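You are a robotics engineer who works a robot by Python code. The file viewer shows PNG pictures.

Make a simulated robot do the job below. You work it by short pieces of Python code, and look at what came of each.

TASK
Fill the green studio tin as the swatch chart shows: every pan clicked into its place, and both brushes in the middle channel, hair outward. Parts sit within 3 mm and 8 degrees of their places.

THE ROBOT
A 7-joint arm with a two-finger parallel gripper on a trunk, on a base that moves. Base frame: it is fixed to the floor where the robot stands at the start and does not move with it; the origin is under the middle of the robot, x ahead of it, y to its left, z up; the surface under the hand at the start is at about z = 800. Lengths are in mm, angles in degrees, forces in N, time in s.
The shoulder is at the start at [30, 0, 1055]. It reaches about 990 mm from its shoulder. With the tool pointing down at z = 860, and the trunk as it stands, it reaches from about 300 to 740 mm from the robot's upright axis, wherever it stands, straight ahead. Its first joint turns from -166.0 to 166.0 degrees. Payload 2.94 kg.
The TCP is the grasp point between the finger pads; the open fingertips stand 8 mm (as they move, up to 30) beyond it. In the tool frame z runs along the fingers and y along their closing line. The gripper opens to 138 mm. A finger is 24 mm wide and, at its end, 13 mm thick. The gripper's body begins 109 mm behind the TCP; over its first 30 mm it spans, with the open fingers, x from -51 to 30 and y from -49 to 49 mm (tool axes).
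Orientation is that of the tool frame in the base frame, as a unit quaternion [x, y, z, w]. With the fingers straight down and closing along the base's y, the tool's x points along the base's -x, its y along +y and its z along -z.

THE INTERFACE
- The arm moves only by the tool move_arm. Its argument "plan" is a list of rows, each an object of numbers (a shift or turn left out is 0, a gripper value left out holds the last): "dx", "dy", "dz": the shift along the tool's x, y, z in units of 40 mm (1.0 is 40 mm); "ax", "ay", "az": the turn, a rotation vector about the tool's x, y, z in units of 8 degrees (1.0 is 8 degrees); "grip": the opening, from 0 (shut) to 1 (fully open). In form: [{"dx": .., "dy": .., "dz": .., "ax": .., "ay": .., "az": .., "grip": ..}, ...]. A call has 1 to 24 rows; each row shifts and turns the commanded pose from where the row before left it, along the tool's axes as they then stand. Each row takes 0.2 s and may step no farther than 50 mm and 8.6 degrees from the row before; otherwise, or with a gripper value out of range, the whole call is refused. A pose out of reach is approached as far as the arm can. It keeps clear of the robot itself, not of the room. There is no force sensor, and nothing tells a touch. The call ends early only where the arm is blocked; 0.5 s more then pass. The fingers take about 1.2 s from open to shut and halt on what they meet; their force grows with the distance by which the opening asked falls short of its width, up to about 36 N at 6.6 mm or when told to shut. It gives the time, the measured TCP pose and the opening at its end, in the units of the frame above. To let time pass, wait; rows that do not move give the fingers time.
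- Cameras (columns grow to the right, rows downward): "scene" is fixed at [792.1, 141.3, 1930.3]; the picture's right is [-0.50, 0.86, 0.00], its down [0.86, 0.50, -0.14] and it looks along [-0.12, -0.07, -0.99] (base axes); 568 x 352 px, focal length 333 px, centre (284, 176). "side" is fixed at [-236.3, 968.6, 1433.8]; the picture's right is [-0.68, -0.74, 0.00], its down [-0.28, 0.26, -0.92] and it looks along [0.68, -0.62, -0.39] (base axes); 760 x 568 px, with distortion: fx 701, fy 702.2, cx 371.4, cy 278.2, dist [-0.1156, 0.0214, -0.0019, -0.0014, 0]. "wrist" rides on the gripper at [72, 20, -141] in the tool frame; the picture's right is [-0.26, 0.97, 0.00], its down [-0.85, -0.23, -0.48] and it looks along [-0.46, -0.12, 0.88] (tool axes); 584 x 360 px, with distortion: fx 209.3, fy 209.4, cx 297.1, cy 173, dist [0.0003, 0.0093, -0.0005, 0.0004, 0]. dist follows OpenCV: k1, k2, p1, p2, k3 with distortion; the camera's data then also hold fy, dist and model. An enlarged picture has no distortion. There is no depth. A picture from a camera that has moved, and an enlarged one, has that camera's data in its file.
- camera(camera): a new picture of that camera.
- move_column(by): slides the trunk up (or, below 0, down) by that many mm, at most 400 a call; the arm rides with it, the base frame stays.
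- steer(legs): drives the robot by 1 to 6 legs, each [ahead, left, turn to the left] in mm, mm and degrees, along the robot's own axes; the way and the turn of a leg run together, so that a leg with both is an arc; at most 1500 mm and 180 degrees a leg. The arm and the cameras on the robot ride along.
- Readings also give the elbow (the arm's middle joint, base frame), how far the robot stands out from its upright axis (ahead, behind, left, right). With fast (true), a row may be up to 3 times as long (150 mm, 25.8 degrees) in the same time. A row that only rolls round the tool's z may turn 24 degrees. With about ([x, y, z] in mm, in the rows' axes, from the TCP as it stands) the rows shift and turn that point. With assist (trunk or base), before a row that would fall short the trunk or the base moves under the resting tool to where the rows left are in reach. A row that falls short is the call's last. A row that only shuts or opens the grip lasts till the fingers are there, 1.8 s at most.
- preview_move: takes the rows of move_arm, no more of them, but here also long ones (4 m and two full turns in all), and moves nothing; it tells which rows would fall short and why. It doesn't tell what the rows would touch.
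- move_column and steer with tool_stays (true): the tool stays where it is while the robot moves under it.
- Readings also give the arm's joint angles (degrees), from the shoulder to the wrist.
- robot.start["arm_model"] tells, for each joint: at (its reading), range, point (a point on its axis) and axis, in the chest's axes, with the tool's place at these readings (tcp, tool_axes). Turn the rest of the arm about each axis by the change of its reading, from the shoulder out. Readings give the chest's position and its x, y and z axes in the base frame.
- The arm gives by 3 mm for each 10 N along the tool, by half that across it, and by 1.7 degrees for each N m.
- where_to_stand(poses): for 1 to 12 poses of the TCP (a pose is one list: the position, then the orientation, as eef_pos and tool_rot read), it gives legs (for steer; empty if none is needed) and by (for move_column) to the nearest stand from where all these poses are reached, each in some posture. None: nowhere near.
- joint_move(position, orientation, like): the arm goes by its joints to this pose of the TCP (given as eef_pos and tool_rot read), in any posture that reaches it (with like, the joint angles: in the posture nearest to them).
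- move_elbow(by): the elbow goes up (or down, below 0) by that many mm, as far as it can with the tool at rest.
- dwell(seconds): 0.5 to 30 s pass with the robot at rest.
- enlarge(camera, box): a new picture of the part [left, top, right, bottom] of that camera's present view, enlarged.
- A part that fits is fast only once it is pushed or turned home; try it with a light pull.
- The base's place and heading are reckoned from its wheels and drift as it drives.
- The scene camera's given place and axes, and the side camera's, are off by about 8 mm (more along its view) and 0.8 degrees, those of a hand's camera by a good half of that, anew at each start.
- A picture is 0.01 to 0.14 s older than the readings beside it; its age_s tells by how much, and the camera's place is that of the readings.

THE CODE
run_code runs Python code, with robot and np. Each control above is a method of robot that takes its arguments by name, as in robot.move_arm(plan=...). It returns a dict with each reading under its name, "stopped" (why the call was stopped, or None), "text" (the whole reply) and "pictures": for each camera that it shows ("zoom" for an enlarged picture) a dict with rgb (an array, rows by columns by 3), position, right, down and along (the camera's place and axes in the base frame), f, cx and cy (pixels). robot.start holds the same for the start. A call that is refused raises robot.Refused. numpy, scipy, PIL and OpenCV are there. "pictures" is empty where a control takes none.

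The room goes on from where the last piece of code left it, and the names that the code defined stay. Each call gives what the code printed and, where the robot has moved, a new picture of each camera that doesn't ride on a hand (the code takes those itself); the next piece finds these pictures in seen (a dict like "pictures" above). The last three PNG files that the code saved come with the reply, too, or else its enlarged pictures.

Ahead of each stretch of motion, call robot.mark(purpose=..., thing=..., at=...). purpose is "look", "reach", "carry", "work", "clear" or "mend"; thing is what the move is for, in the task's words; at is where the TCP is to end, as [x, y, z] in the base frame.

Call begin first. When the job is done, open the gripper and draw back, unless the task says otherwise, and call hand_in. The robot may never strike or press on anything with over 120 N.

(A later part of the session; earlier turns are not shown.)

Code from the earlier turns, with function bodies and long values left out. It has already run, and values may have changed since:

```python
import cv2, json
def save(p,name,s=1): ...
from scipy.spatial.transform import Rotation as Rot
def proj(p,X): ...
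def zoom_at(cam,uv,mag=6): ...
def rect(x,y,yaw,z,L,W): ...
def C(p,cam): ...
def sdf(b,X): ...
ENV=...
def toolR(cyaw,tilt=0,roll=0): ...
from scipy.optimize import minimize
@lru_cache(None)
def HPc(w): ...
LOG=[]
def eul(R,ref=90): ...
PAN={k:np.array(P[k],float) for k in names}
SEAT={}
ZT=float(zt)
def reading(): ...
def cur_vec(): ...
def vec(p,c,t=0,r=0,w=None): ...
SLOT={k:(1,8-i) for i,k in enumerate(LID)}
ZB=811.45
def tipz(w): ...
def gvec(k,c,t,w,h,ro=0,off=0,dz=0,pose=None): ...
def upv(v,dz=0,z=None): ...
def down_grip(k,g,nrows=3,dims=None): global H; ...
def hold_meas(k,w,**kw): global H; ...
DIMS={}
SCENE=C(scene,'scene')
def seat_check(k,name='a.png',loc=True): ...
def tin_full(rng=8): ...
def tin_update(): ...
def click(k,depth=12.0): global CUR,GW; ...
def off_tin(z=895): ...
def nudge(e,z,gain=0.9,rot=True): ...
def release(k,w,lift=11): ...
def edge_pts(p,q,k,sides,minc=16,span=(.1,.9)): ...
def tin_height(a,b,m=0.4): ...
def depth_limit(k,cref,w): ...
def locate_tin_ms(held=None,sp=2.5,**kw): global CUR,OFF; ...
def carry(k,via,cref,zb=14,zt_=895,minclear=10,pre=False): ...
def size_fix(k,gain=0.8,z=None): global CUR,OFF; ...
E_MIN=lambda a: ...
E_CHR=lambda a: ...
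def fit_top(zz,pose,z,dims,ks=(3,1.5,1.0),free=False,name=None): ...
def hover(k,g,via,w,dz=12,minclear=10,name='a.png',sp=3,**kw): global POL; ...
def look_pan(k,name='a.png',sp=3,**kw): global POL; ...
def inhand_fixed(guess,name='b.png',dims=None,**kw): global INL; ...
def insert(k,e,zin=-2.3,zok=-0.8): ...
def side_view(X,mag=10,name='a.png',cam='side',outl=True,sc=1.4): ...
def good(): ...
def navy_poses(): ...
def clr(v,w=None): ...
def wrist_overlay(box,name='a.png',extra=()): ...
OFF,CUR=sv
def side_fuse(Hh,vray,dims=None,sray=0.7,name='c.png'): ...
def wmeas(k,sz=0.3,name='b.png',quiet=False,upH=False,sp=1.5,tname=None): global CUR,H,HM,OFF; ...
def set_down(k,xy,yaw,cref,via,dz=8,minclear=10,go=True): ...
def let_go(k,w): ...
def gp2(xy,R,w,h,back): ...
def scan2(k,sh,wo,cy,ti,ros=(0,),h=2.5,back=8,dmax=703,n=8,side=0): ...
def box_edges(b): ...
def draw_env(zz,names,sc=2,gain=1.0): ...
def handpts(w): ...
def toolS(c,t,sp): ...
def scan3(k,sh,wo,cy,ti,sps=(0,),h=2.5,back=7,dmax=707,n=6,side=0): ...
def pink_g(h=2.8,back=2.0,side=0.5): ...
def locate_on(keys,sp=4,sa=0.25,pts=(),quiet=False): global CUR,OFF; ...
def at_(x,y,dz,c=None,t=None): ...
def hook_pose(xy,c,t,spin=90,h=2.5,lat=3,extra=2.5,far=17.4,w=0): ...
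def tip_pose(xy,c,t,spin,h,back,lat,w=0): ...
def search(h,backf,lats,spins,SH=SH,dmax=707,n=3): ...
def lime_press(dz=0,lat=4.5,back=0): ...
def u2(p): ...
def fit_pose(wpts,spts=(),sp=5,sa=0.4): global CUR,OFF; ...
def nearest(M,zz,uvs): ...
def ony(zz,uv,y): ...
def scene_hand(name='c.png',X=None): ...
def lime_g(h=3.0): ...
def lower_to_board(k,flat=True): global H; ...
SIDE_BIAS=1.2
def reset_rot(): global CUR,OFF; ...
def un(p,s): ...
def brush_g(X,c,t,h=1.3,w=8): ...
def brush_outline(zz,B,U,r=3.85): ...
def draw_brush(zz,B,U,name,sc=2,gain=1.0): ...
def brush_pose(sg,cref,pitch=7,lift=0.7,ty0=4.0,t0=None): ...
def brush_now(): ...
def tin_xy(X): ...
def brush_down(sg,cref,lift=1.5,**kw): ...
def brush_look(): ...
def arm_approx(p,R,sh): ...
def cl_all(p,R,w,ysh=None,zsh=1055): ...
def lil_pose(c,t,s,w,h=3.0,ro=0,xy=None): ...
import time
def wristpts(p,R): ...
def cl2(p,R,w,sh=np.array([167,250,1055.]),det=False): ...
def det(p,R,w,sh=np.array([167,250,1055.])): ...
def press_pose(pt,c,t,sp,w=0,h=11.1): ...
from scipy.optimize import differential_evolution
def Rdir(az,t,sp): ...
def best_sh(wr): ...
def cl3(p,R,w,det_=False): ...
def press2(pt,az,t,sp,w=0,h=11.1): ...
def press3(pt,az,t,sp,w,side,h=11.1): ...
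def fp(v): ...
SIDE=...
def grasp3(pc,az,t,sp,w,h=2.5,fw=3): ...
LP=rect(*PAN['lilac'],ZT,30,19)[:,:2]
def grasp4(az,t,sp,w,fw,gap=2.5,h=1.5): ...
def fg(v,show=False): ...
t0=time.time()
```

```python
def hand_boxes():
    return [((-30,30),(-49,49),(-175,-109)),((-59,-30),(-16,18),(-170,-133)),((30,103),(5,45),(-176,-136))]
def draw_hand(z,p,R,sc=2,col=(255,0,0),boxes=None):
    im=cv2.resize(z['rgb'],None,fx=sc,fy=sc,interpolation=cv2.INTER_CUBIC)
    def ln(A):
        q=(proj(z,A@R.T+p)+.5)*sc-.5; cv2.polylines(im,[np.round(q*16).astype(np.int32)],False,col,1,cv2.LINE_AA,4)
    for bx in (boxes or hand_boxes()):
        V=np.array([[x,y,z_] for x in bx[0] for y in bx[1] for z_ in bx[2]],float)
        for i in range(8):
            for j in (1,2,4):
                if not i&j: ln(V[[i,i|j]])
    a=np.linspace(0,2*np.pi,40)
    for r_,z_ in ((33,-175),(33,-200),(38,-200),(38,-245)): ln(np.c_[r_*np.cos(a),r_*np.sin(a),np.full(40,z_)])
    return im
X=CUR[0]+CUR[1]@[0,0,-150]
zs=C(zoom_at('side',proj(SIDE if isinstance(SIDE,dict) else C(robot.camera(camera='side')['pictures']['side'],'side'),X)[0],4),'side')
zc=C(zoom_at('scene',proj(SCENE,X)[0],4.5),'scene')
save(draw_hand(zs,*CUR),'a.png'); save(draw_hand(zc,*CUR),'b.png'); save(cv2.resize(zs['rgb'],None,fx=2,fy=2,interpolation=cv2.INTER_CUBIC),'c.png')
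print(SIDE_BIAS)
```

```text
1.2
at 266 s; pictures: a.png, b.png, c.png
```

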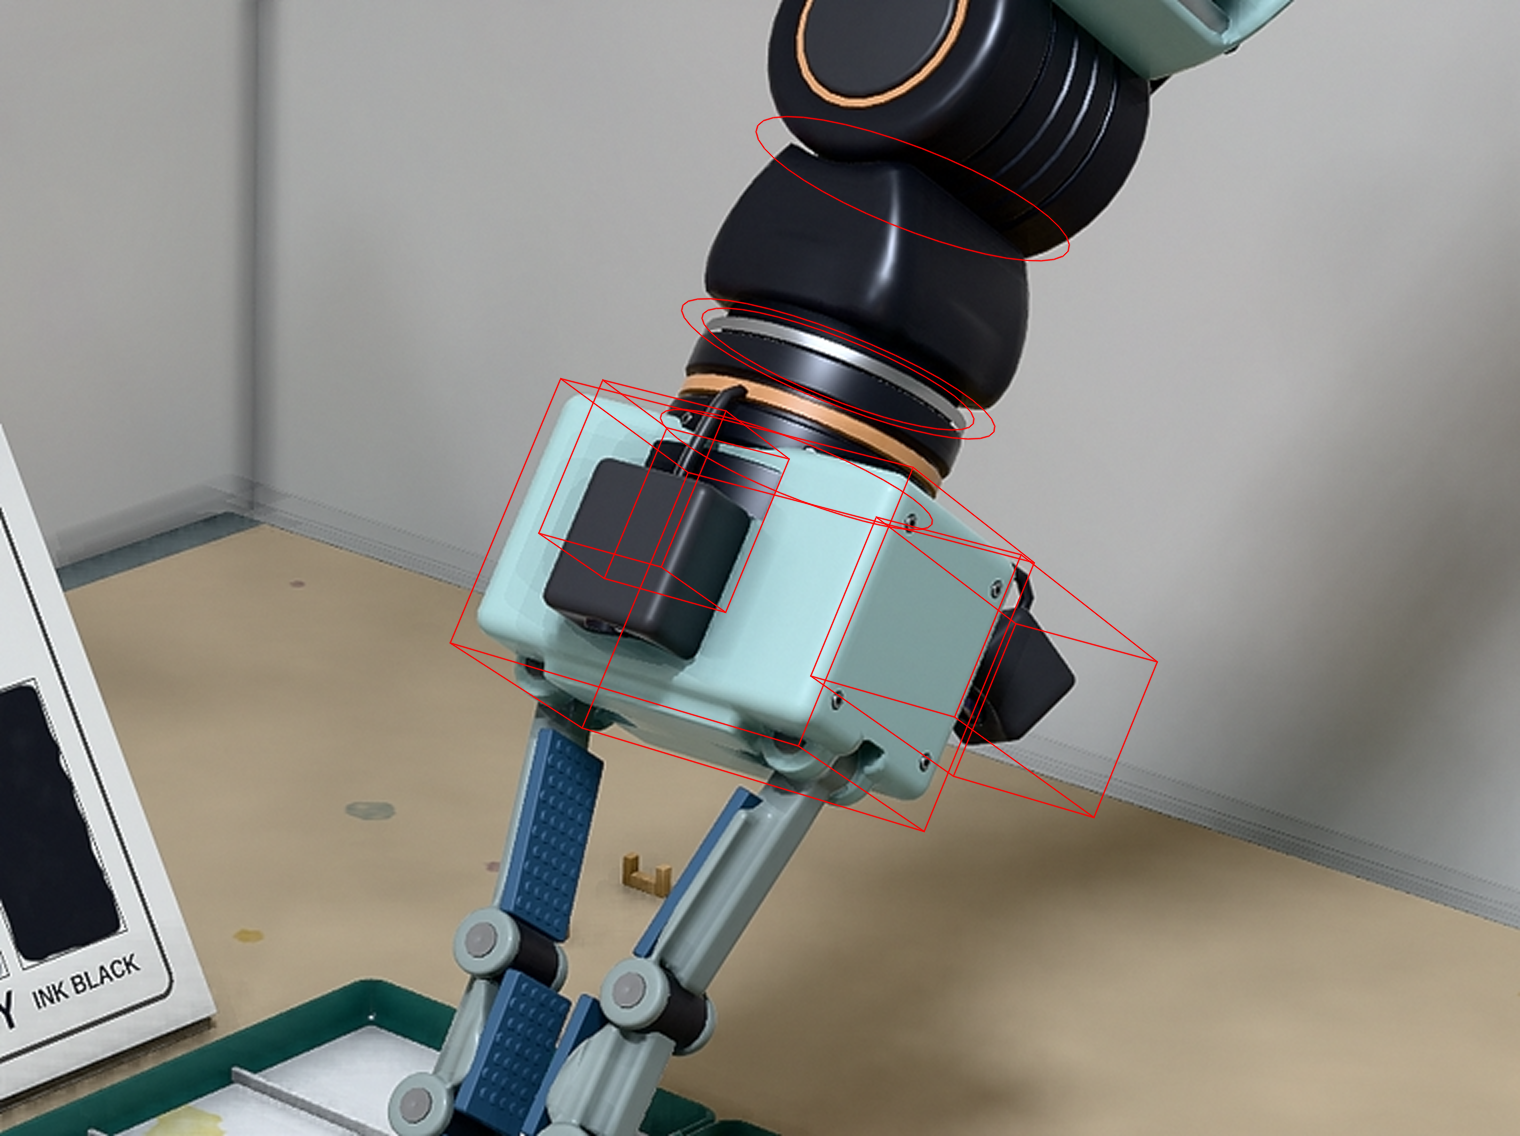

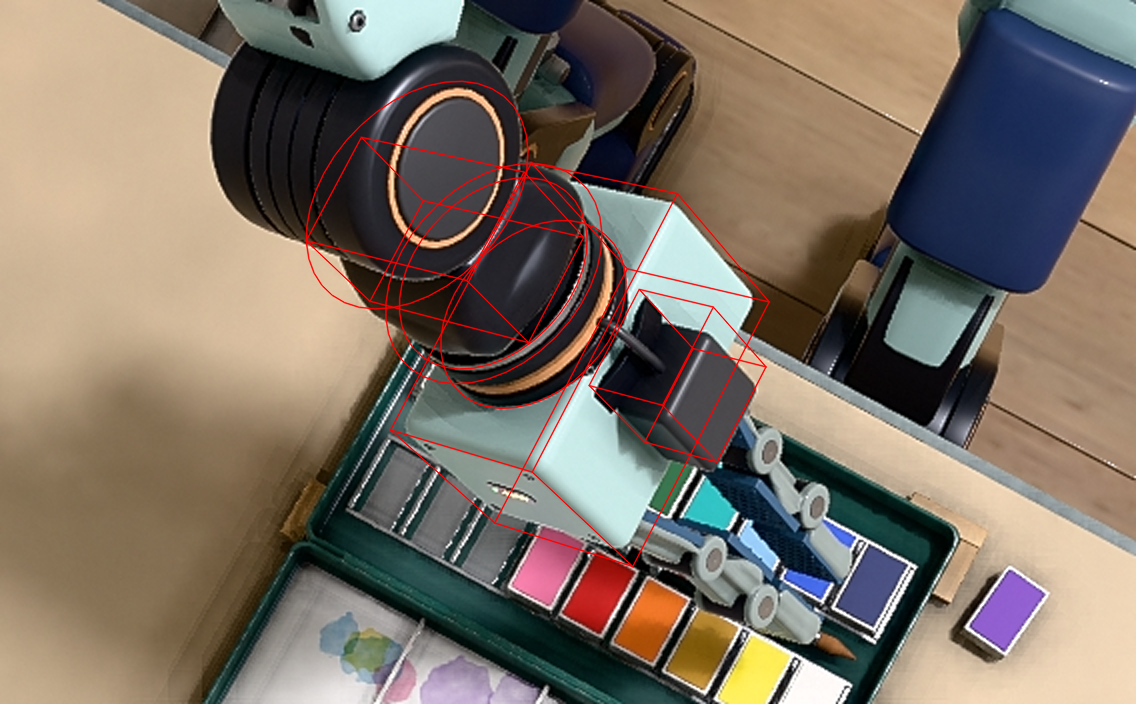

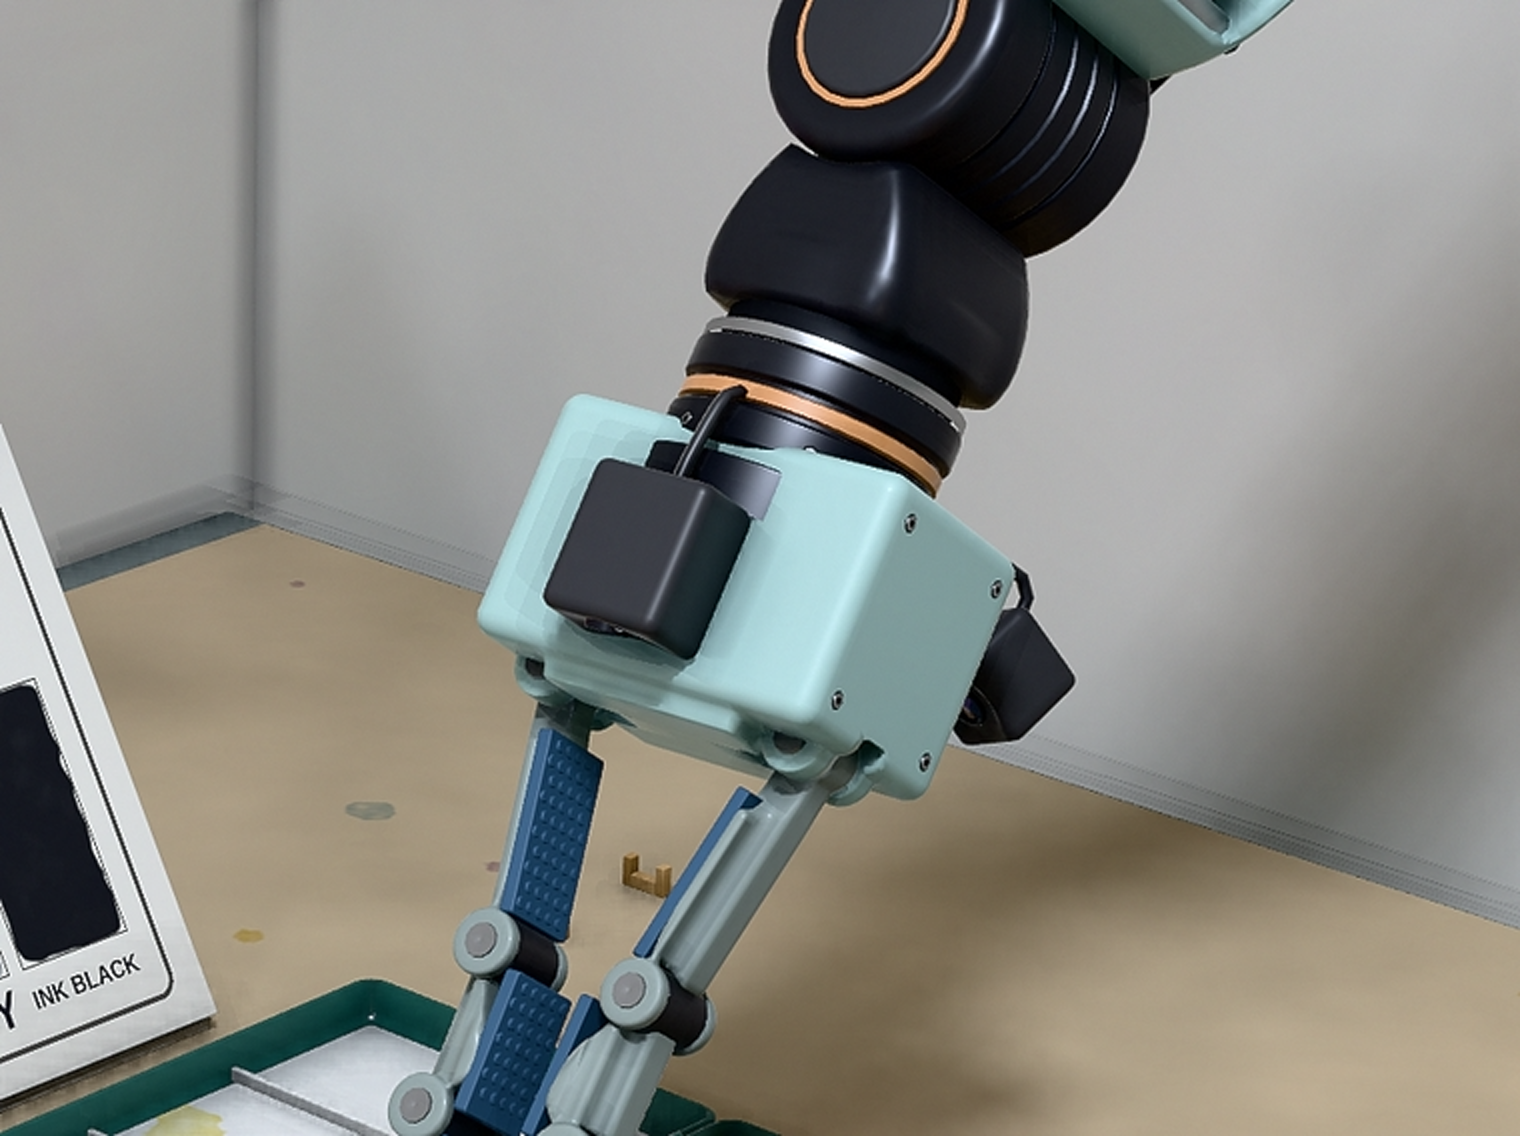

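```python
CAMO=np.array([72,20,-141.]); CAMR=np.array([[-0.26,0.97,0.],[-0.85,-0.23,-0.48],[-0.46,-0.12,0.88]]); 
u_,s_,vt_=np.linalg.svd(CAMR); CAMR=u_@vt_
def ov(z,p,R,B,sc=2):
    im=cv2.resize(z['rgb'],None,fx=sc,fy=sc,interpolation=cv2.INTER_CUBIC)
    for bx,M,o,col in B:
        V=np.array([[x,y,z_] for x in bx[0] for y in bx[1] for z_ in bx[2]],float)@M+o
        for i in range(8):
            for j in (1,2,4):
                if not i&j:
                    q=(proj(z,V[[i,i|j]]@R.T+p)+.5)*sc-.5; cv2.polylines(im,[np.round(q*16).astype(np.int32)],False,col,1,cv2.LINE_AA,4)
    return im
I3=np.eye(3); o3=np.zeros(3)
B=[(((-29.5,29.5),(-48.5,48.5),(-174,-114)),I3,o3,(255,0,0)),(((-62,-29),(-15,15),(-166,-129)),I3,o3,(255,255,0)),(((-15,15),(-15,15),(-32,-2)),CAMR,CAMO,(0,255,0))]
save(ov(zs,*CUR,B),'a.png'); save(ov(zc,*CUR,B),'b.png')
zf=C(zoom_at('side',proj(zs if False else C(robot.camera(camera='side')['pictures']['side'],'side'),CUR[0]+CUR[1]@[0,0,-10])[0],7),'side')
save(cv2.resize(zf['rgb'],None,fx=1.6,fy=1.6,interpolation=cv2.INTER_CUBIC),'c.png')
```

```text
at 266 s; pictures: a.png, b.png, c.png
```

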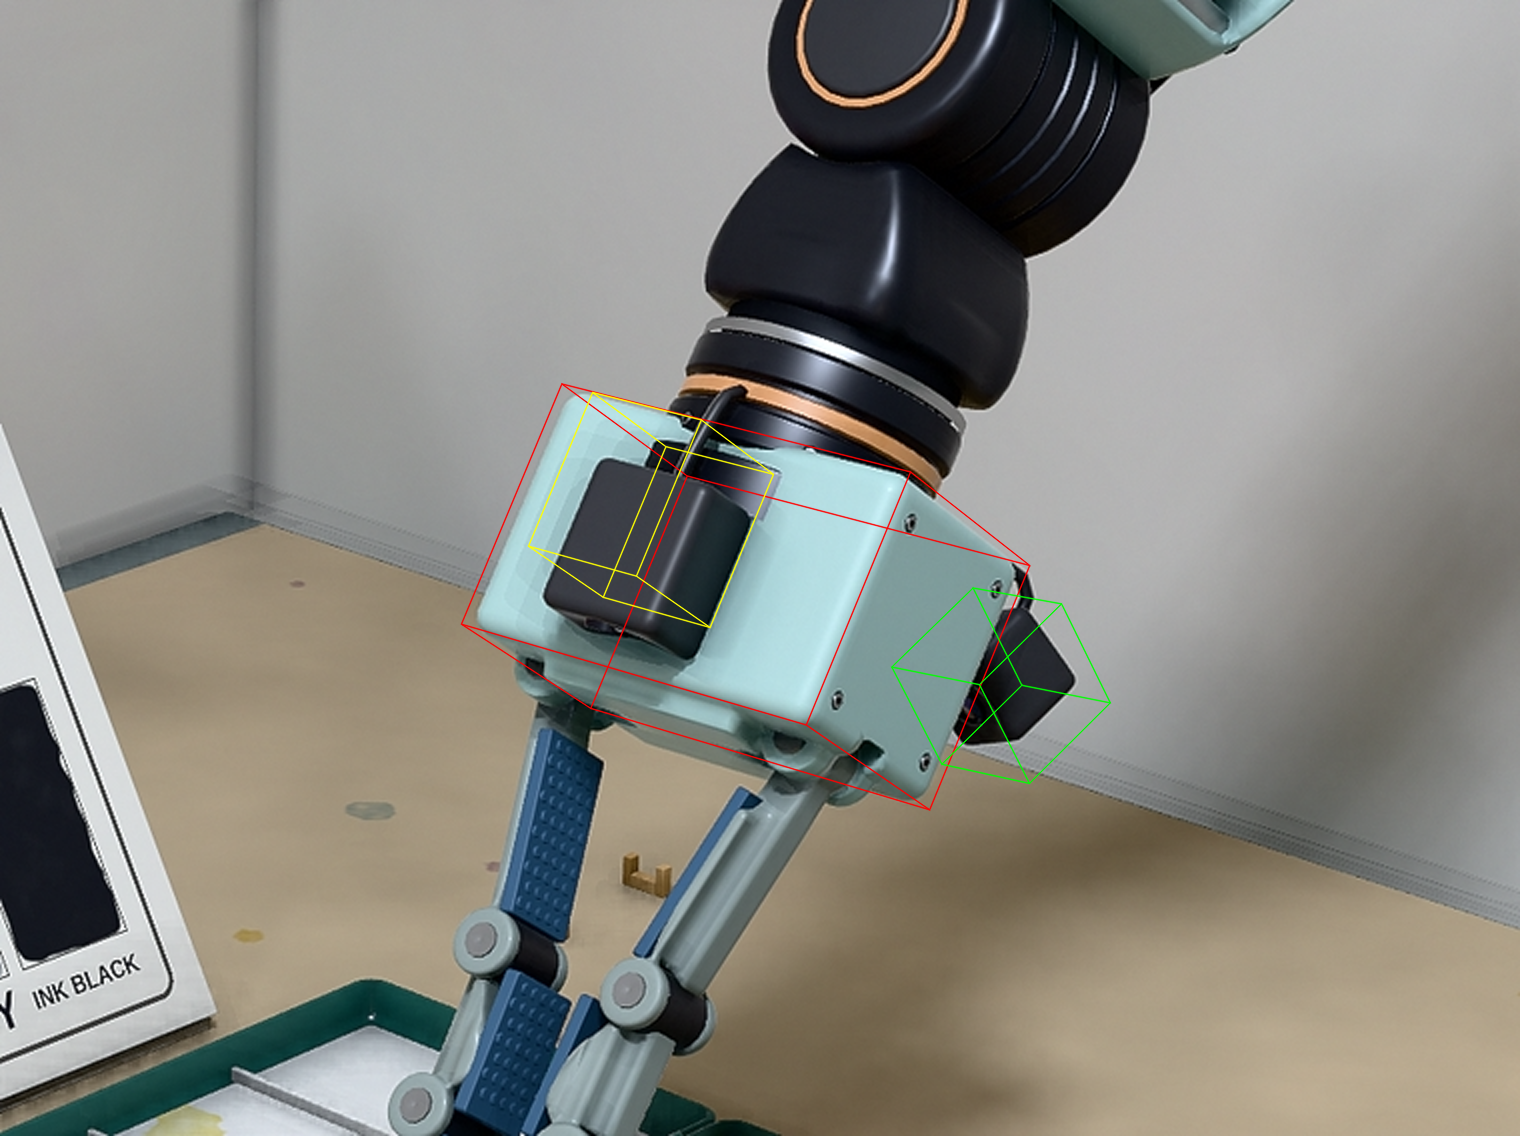

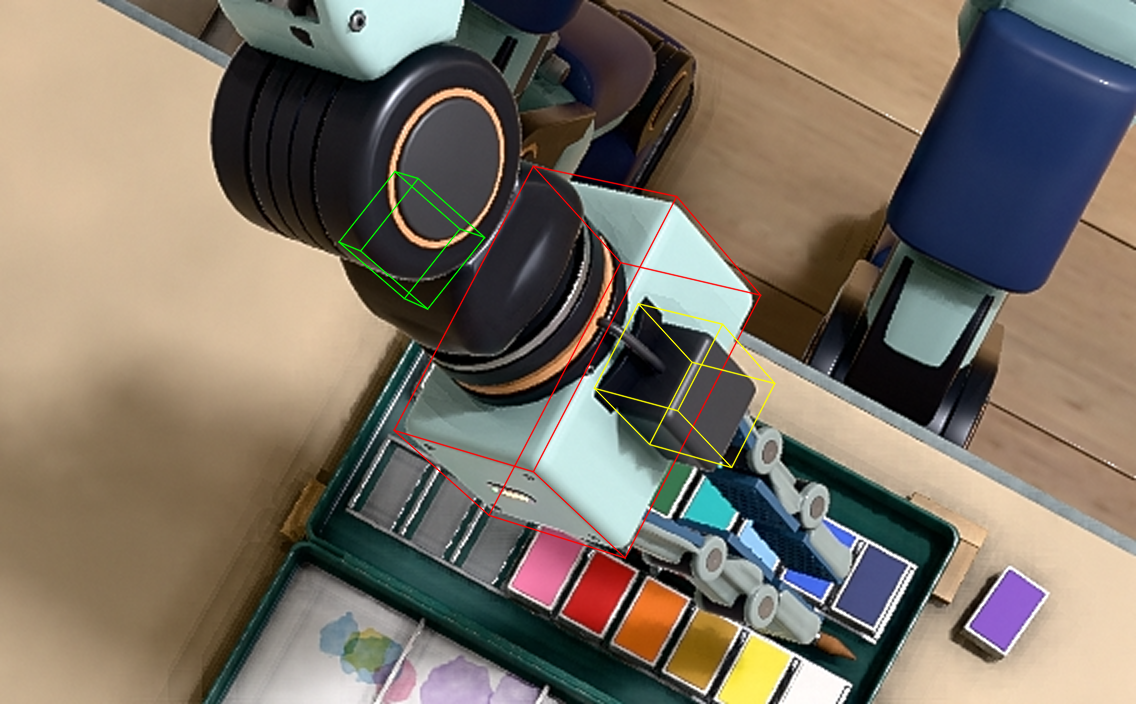

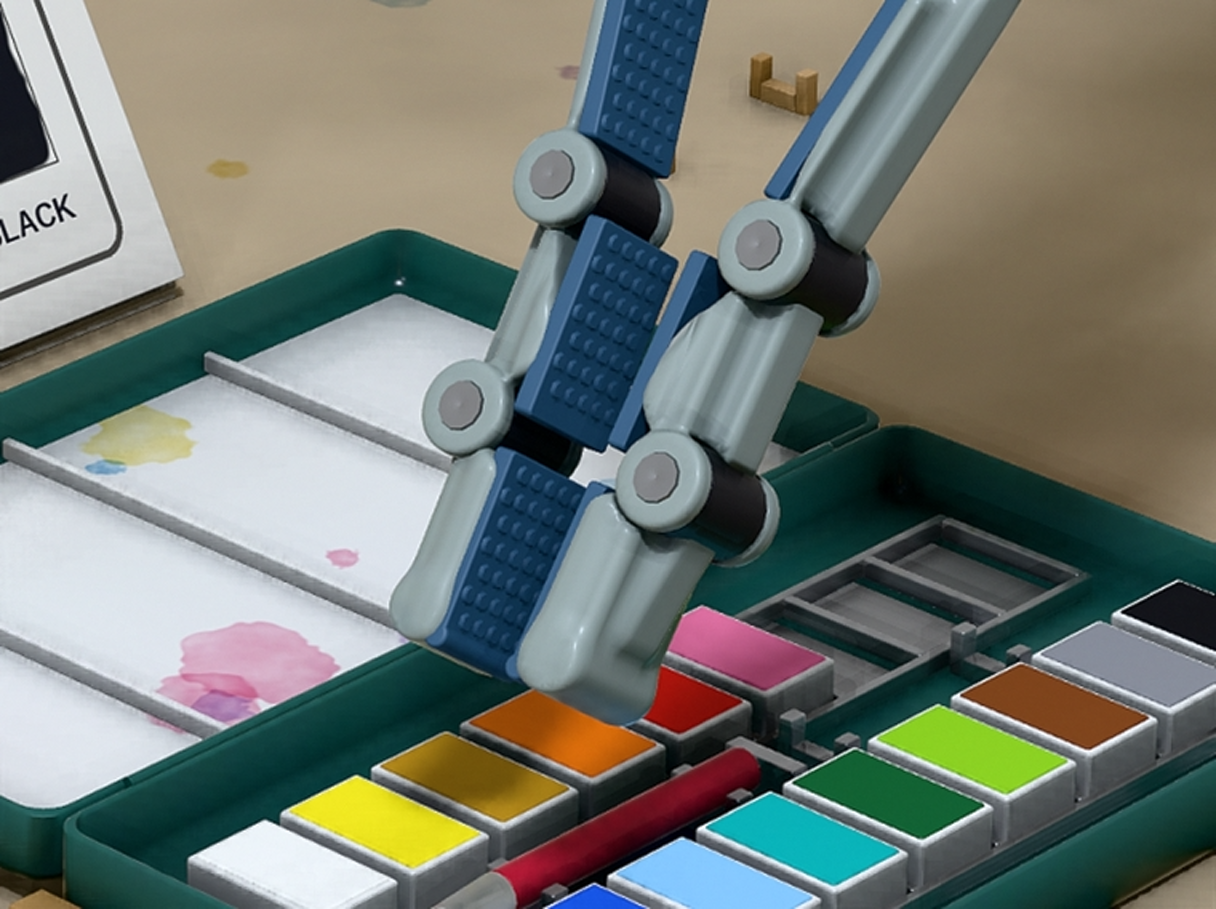

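```python
for k_,(p_,z_) in SEAT.items():
    rows=[(r['clock'],np.array(r['eef_pos']),eul(Rot.from_quat(r['tool_rot']).as_matrix(),90),r['opening'],r['joint angles']) for r in LOG if 'eef_pos' in r and 27<r['opening']<31]
    best=None
    for c_,e_,a_,w_,q_ in rows:
        R_=toolR(*a_); tip=e_+R_@[0,0,27]
        if np.linalg.norm(tip[:2]-p_[:2])<11 and tip[2]<845 and (best is None or tip[2]<best[1][2]): best=(c_,tip,a_,q_)
    print(k_,np.round(p_,1),None if best is None else (best[0],np.round(best[1]),np.round(best[2]),np.round(best[3]).astype(int)))
print(PAN,DIMS,SLOT)
```

```text
lemon [538.1 148.6   1.1] None
cobalt [485.8 147.5   1.1] (36.1, array([491., 148., 828.]), array([ 91., -14.,  -0.]), array([-25,   8,   5, 142, -25,  18,  53]))
scarlet [539.5  82.1   1.1] None
dgreen [487.1  81.1   1.1] None
grey [488.5  14.7   1.1] None
orange [539.  104.3   1.1] (90.0, array([546.,  99., 828.]), array([181.,  20.,   0.]), array([-17,  25,  13, 118, -30,  51, -40]))
turq [486.7 103.2   1.1] (103.3, array([489.,  99., 829.]), array([181.,  21.,   1.]), array([-20,  20,  14, 127, -30,  49, -34]))
ochre [538.6 126.4   1.1] (117.9, array([541., 120., 828.]), array([181.,  20.,   0.]), array([-20,  26,  13, 116, -30,  53, -38]))
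pblue [486.3 125.4   1.1] (131.7, array([488., 122., 829.]), array([181.,  20.,   0.]), array([-23,  21,  14, 125, -29,  50, -33]))
white [537.7 170.7   1.1] (142.0, array([539., 174., 826.]), array([181.,   0.,   0.]), array([ -8,  22,  20, 120, -13,  39, -55]))
brown [488.   36.8   1.1] (159.6, array([490.,  43., 828.]), array([ 1., 20.,  1.]), array([  1,  15, -10, 135,  34,  41,  50]))
navy [485.4 169.7   1.1] (175.6, array([488., 171., 825.]), array([ 2., -0., -0.]), array([-42,  16, -15, 129,   7,  35, 110]))
black [488.9  -7.5   1.1] (195.7, array([491.,  -9., 825.]), array([ 1., -0., -0.]), array([-25,  13, -29, 136,  11,  33,  76]))
pink [539.9  60.    1.1] (217.2, array([540.,  68., 830.]), array([ 2., 25., -0.]), array([ -3,  22, -14, 127,  43,  47,  44]))
lime [487.6  59.    1.1] (247.8, array([487.,  66., 829.]), array([ 1., 26., -1.]), array([  4,  17,  -8, 136,  44,  43,  39]))
{'lilac': array([974.01, 434.28,  90.02]), 'maroon': array([546.18, 231.7 , -84.71]), 'violet': array([466.71, 218.77,  -5.47])} {'white': (30.1, 19.0)} {'white': (1, 8), 'lemon': (1, 7), 'ochre': (1, 6), 'orange': (1, 5), 'scarlet': (1, 4), 'pink': (1, 3), 'maroon': (1, 2), 'lilac': (1, 1), 'violet': (1, 0), 'navy': (-1, 8), 'cobalt': (-1, 7), 'pblue': (-1, 6), 'turq': (-1, 5), 'dgreen': (-1, 4), 'lime': (-1, 3), 'brown': (-1, 2), 'grey': (-1, 1), 'black': (-1, 0)}
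at 266 s; pictures: none, as the robot has not moved
```

```python
SIDE=C(robot.camera(camera='side')['pictures']['side'],'side')
k='maroon'; reset_rot()
g=gvec(k,PAN[k][2]+180,22,30,4.6,off=-0.5); print(g)
via=[vec((521,160,897),155,-16),vec((545,215,884),112,13)]
full=hover(k,g,via,43)
print(PAN[k])
```

```text
[550.8  232.13 848.4   95.29  22.     0.      nan]
check rows 15 {} low 827.9 ik 0.0 d 335..540 q [-8. 41. 25. 93. -8. 70. 30.]
t=269.6 [552.4, 232.1, 862.1] w 42.7 q [-9 41 24 92 -6 69 29] 
  reading-target [ 4.18  3.36  2.51 -0.04 -0.37 -0.44]
  located [553.8  232.82 861.71] [95.12 21.85 -0.22] shift [2.99 0.69 1.31] sd [0.28 0.26 0.62] ['maroon', 'violet'] fid 2 tin [] rms 0.72
maroon seen [546.68 231.56 -84.57  28.    16.85] diff [ 0.5  -0.13  0.14]
[546.68 231.56 -84.57]
at 270 s; pictures: scene, side, a.png
```

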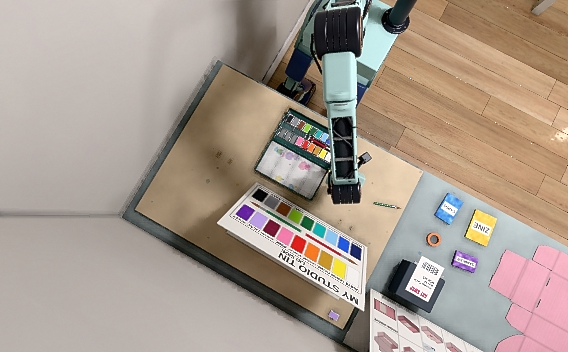

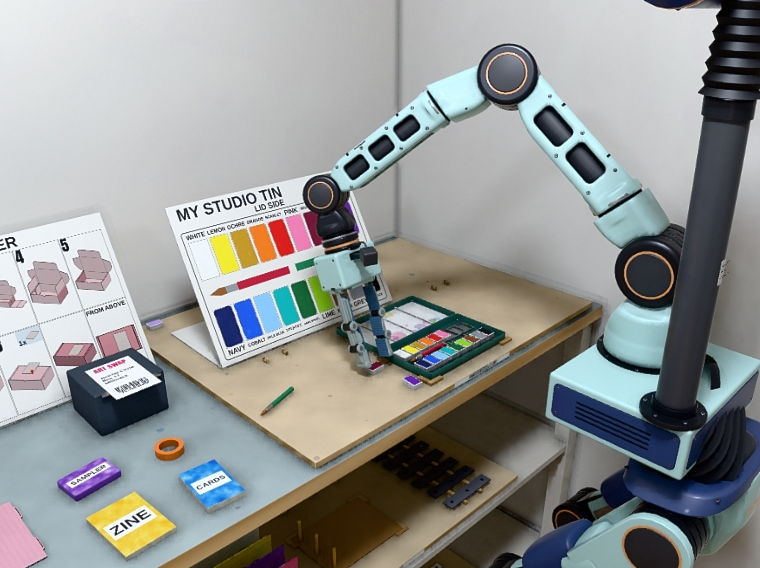

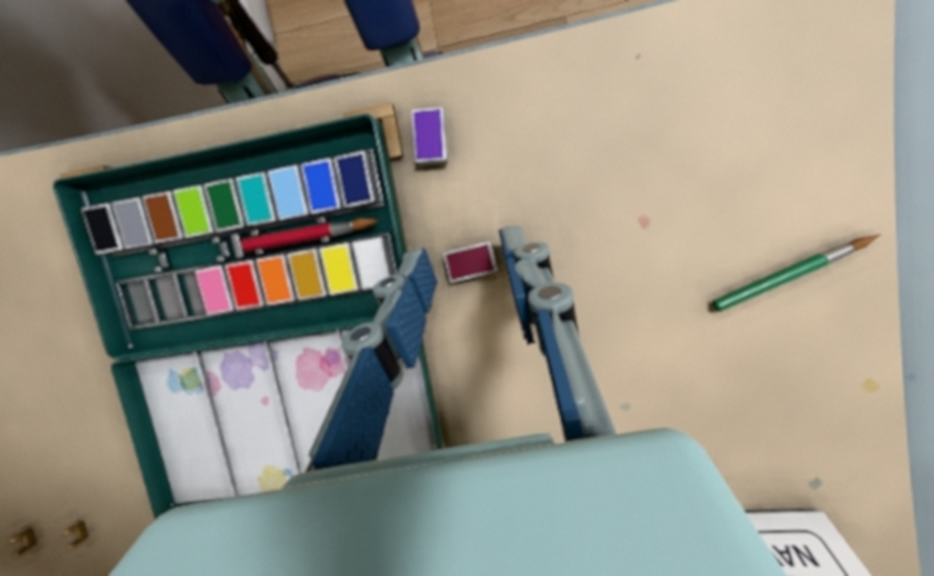

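```python
g=gvec(k,PAN[k][2]+180,22,30,4.6,off=-0.5); g[1]+=0.3
down_grip(k,g); H=hold_meas(k,30); print(H[0]); depth_limit(k,1,30)
save(reading()[0],'a.png',1.6)
```

```text
t=270.6 [549.5, 231.2, 847.7] w 42.7 q [-10  42  24  93  -7  68  29] 
  reading-target [-3.46  0.21 -0.87  0.05  0.08  0.06]
t=271.4 [548.7, 231.9, 847.4] w 30.0 q [-10  42  24  93  -7  68  29] 
  located [549.75 231.87 846.77] [95.03 21.7  -0.18] shift [-3.69 -0.39 -1.28] sd [0.08 0.11 0.07] ['violet', 'lemon', 'cobalt', 'scarlet', 'dgreen', 'grey', 'orange', 'turq', 'ochre', 'pblue', 'brown', 'navy', 'black', 'pink', 'lime'] fid 3 tin [9] rms 0.89
  in hand [-5.81  0.07 24.04] change [ 0.41  0.07  0.09 -0.01  0.02 -0.07] inliers [21, 21, 21]
  pan top z 822.29, lowest tip 2.9 above the pan bottom
[-5.81  0.07 24.04]
  fingertips allow 1.6 mm (obstacle height 7.8)
at 271 s; pictures: scene, side, b.png, a.png
```

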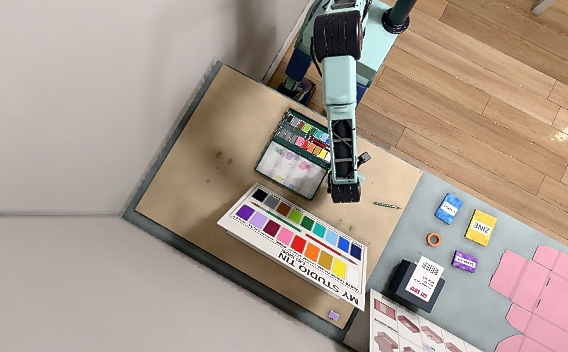

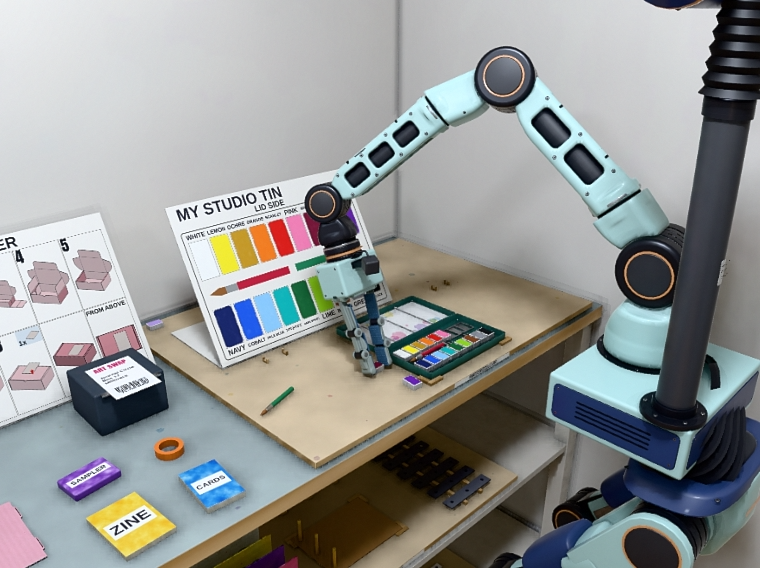

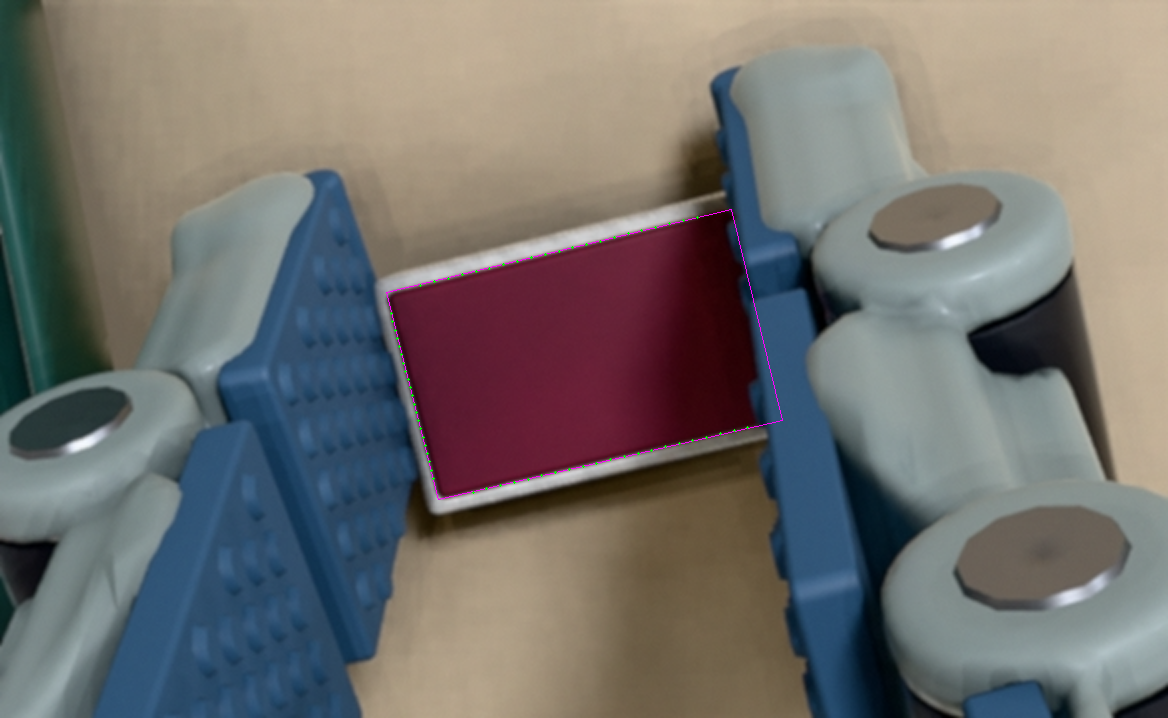

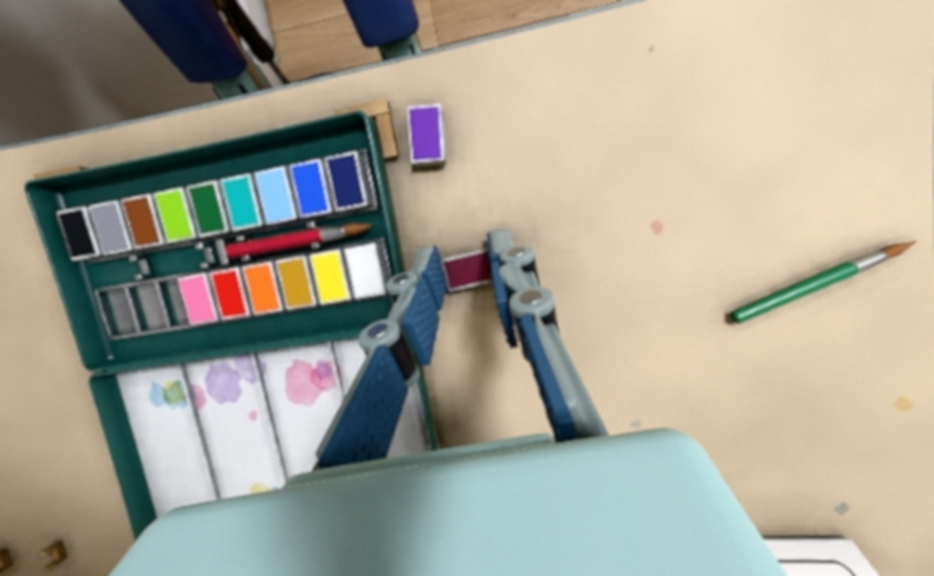

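```python
e=carry(k,[upv(cur_vec(),36),vec((547,150,902),52,22)],1)
print(e)
```

```text
check rows 14 {} low 828.6 ik 0.0 d 384..539 q [ 18.  19.   8. 126.  28.  43.  57.]
t=274.7 [542.4, 35.9, 866.4] w 30.0 q [ 16  19   7 126  28  43  57] 
  reading-target [ 2.67 -1.2  -4.04 -0.02 -0.21  0.19]
  starts [(218, [0.0, 0.0, 0.0]), (202, [-0.0, 0.1, 0.1]), (201, [0.1, 0.1, 0.4]), (188, [-0.1, 0.0, 0.1])]
  vs dead reckoning [ 0.48 -1.62 -2.58]
  tin moved [0.1  0.3  0.02] 122
  in hand [-5.75  0.06 23.98] change [ 0.06 -0.01 -0.06  0.02  0.02 -0.01] inliers [21, 21, 8]
  located [540.8   32.97 865.59] [ 1.11 21.92 -0.17] shift [0.05 0.22 0.01] sd [0.18 0.2  0.29] seated 9 edges x/y 65 5 mad 0.09
  side: along wrist ray 0.79 sens 0.79 inl 21/21 [ 6  0 15  0]
  >> maroon bottom rel. well [ 0.46 -1.49 11.75 -0.05 -0.03 -0.22]
[ 0.46 -1.49 11.75 -0.05 -0.03 -0.22]
at 275 s; pictures: scene, side, b.png, c.png
```

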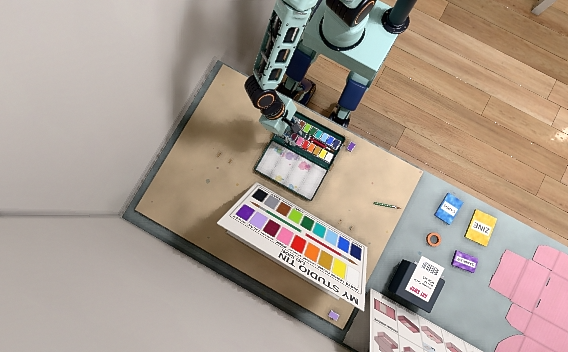

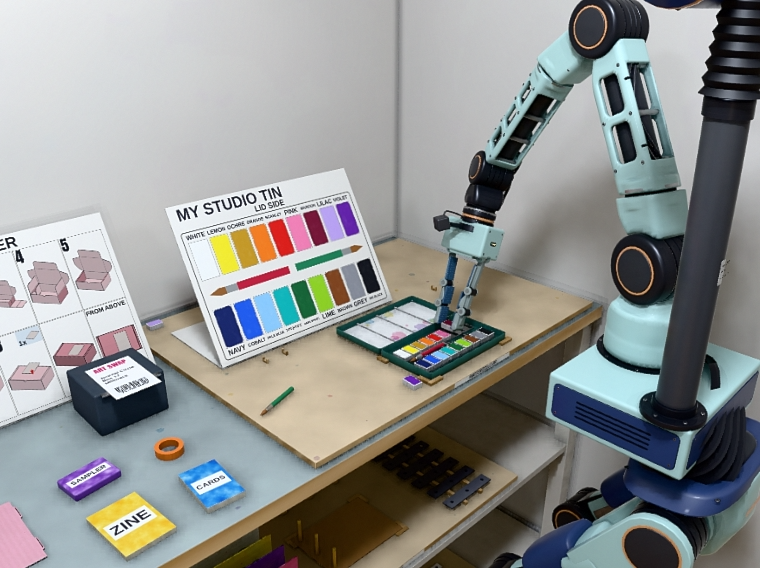

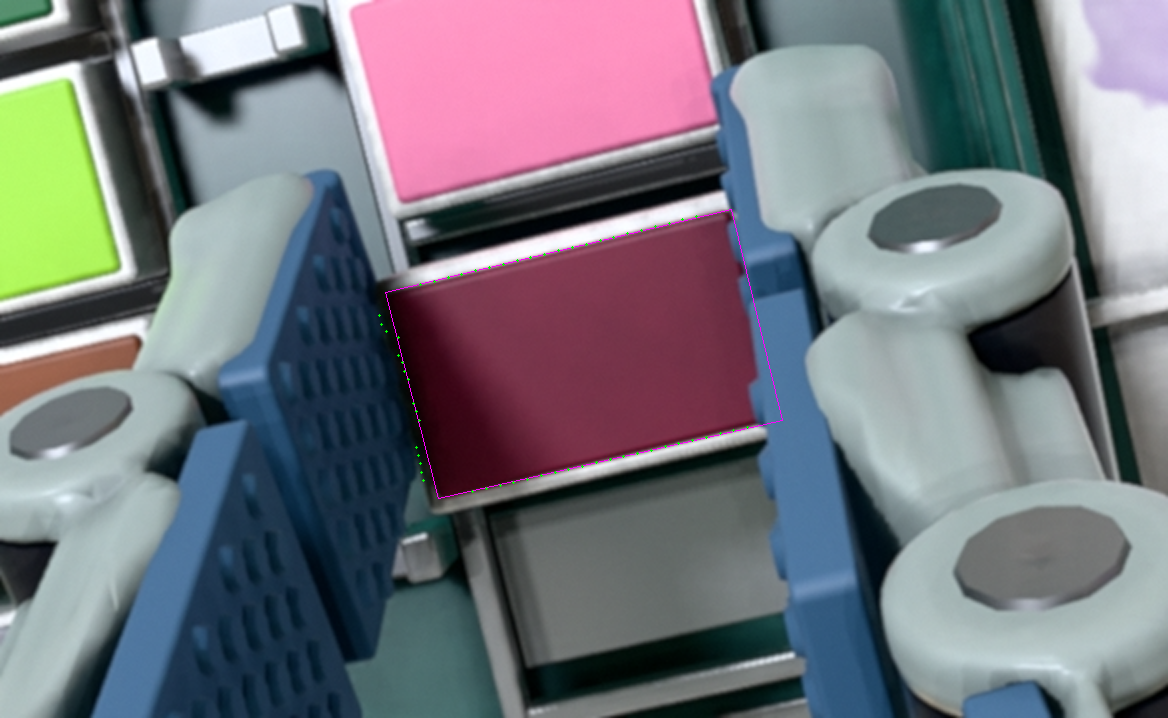

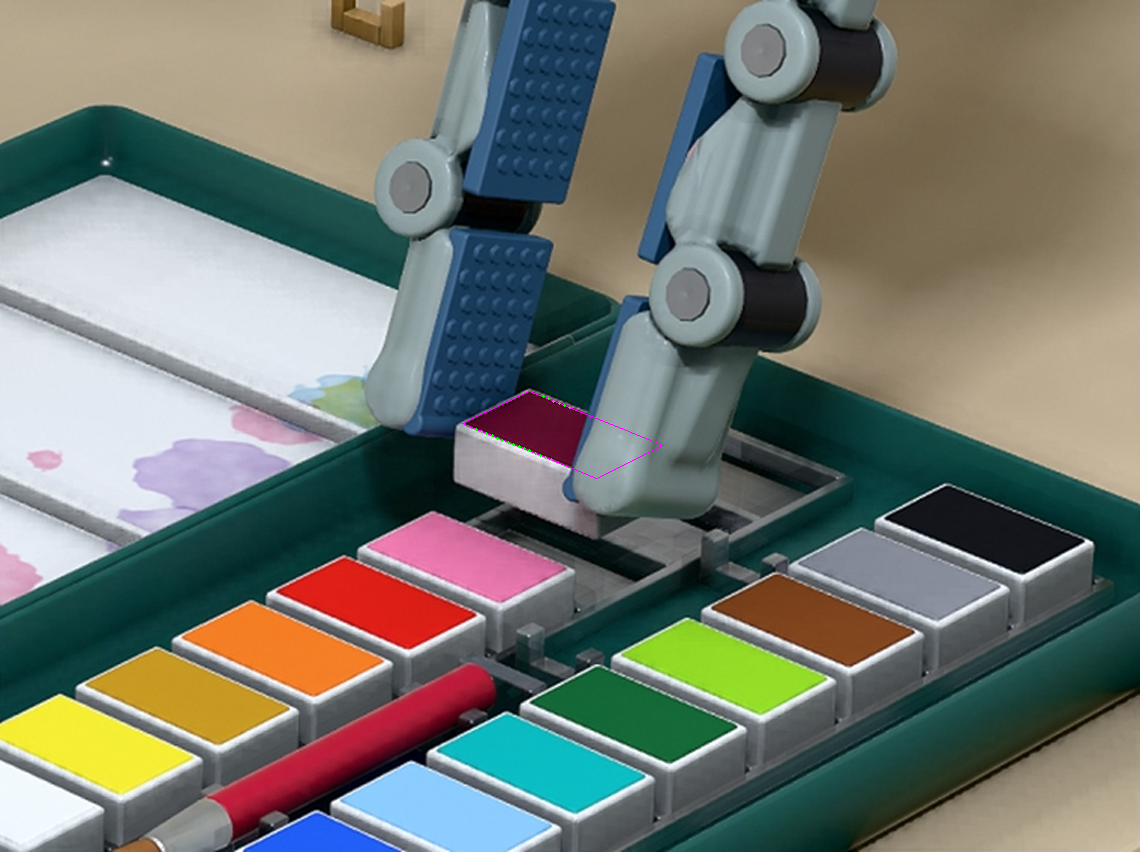

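```python
e=insert(k,e,zin=-2.1); print(e)
```

```text
t=275.5 [541.0, 36.6, 857.3] w 30.0 q [ 16  20   7 126  29  42  56] 
  reading-target [ 1.74  0.11  3.56  0.07 -0.   -0.03]
  in hand [-5.73  0.09 23.96] change [ 0.01  0.03 -0.03  0.01  0.01 -0.  ] inliers [21, 21, 3]
  side: along wrist ray 0.85 sens 0.79 inl 21/21 [ 6  0 15  0]
  >> maroon bottom rel. well [ 0.91  0.51  3.39  0.06 -0.05 -0.2 ]
t=276.4 [540.6, 35.5, 856.6] w 30.0 q [ 16  21   7 126  29  41  56] 
  reading-target [-1.13 -0.24  0.7   0.05 -0.04  0.04]
  in hand [-5.73  0.08 23.95] change [ 0.02  0.02 -0.04  0.    0.01  0.  ] inliers [21, 21, 7]
  side: along wrist ray 0.80 sens 0.79 inl 21/21 [ 6  0 15  0]
  >> maroon bottom rel. well [-0.04 -0.09  1.98  0.09 -0.06 -0.17]
t=277.2 [540.6, 35.1, 854.2] w 30.0 q [ 16  21   7 126  29  41  55] 
  reading-target [ 1.62 -0.28  0.08 -0.01  0.16 -0.19]
  in hand [-5.73  0.08 23.95] change [ 0.02  0.02 -0.04  0.01  0.01 -0.  ] inliers [21, 21, 6]
  side: along wrist ray 0.86 sens 0.79 inl 21/21 [ 6  0 15  0]
  >> maroon bottom rel. well [ 0.53 -0.16 -0.66  0.09 -0.06 -0.15]
t=277.8 [540.6, 35.1, 853.9] w 30.0 q [ 16  21   7 126  29  41  56] 
  side: along wrist ray 0.61 sens 0.79 inl 22/22 [ 6  0 16  0]
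  >> maroon bottom rel. well [ 0.53 -0.07 -0.87  0.05 -0.09 -0.12]
[ 0.53 -0.07 -0.87  0.05 -0.09 -0.12]
at 278 s; pictures: scene, side, b.png, c.png
```

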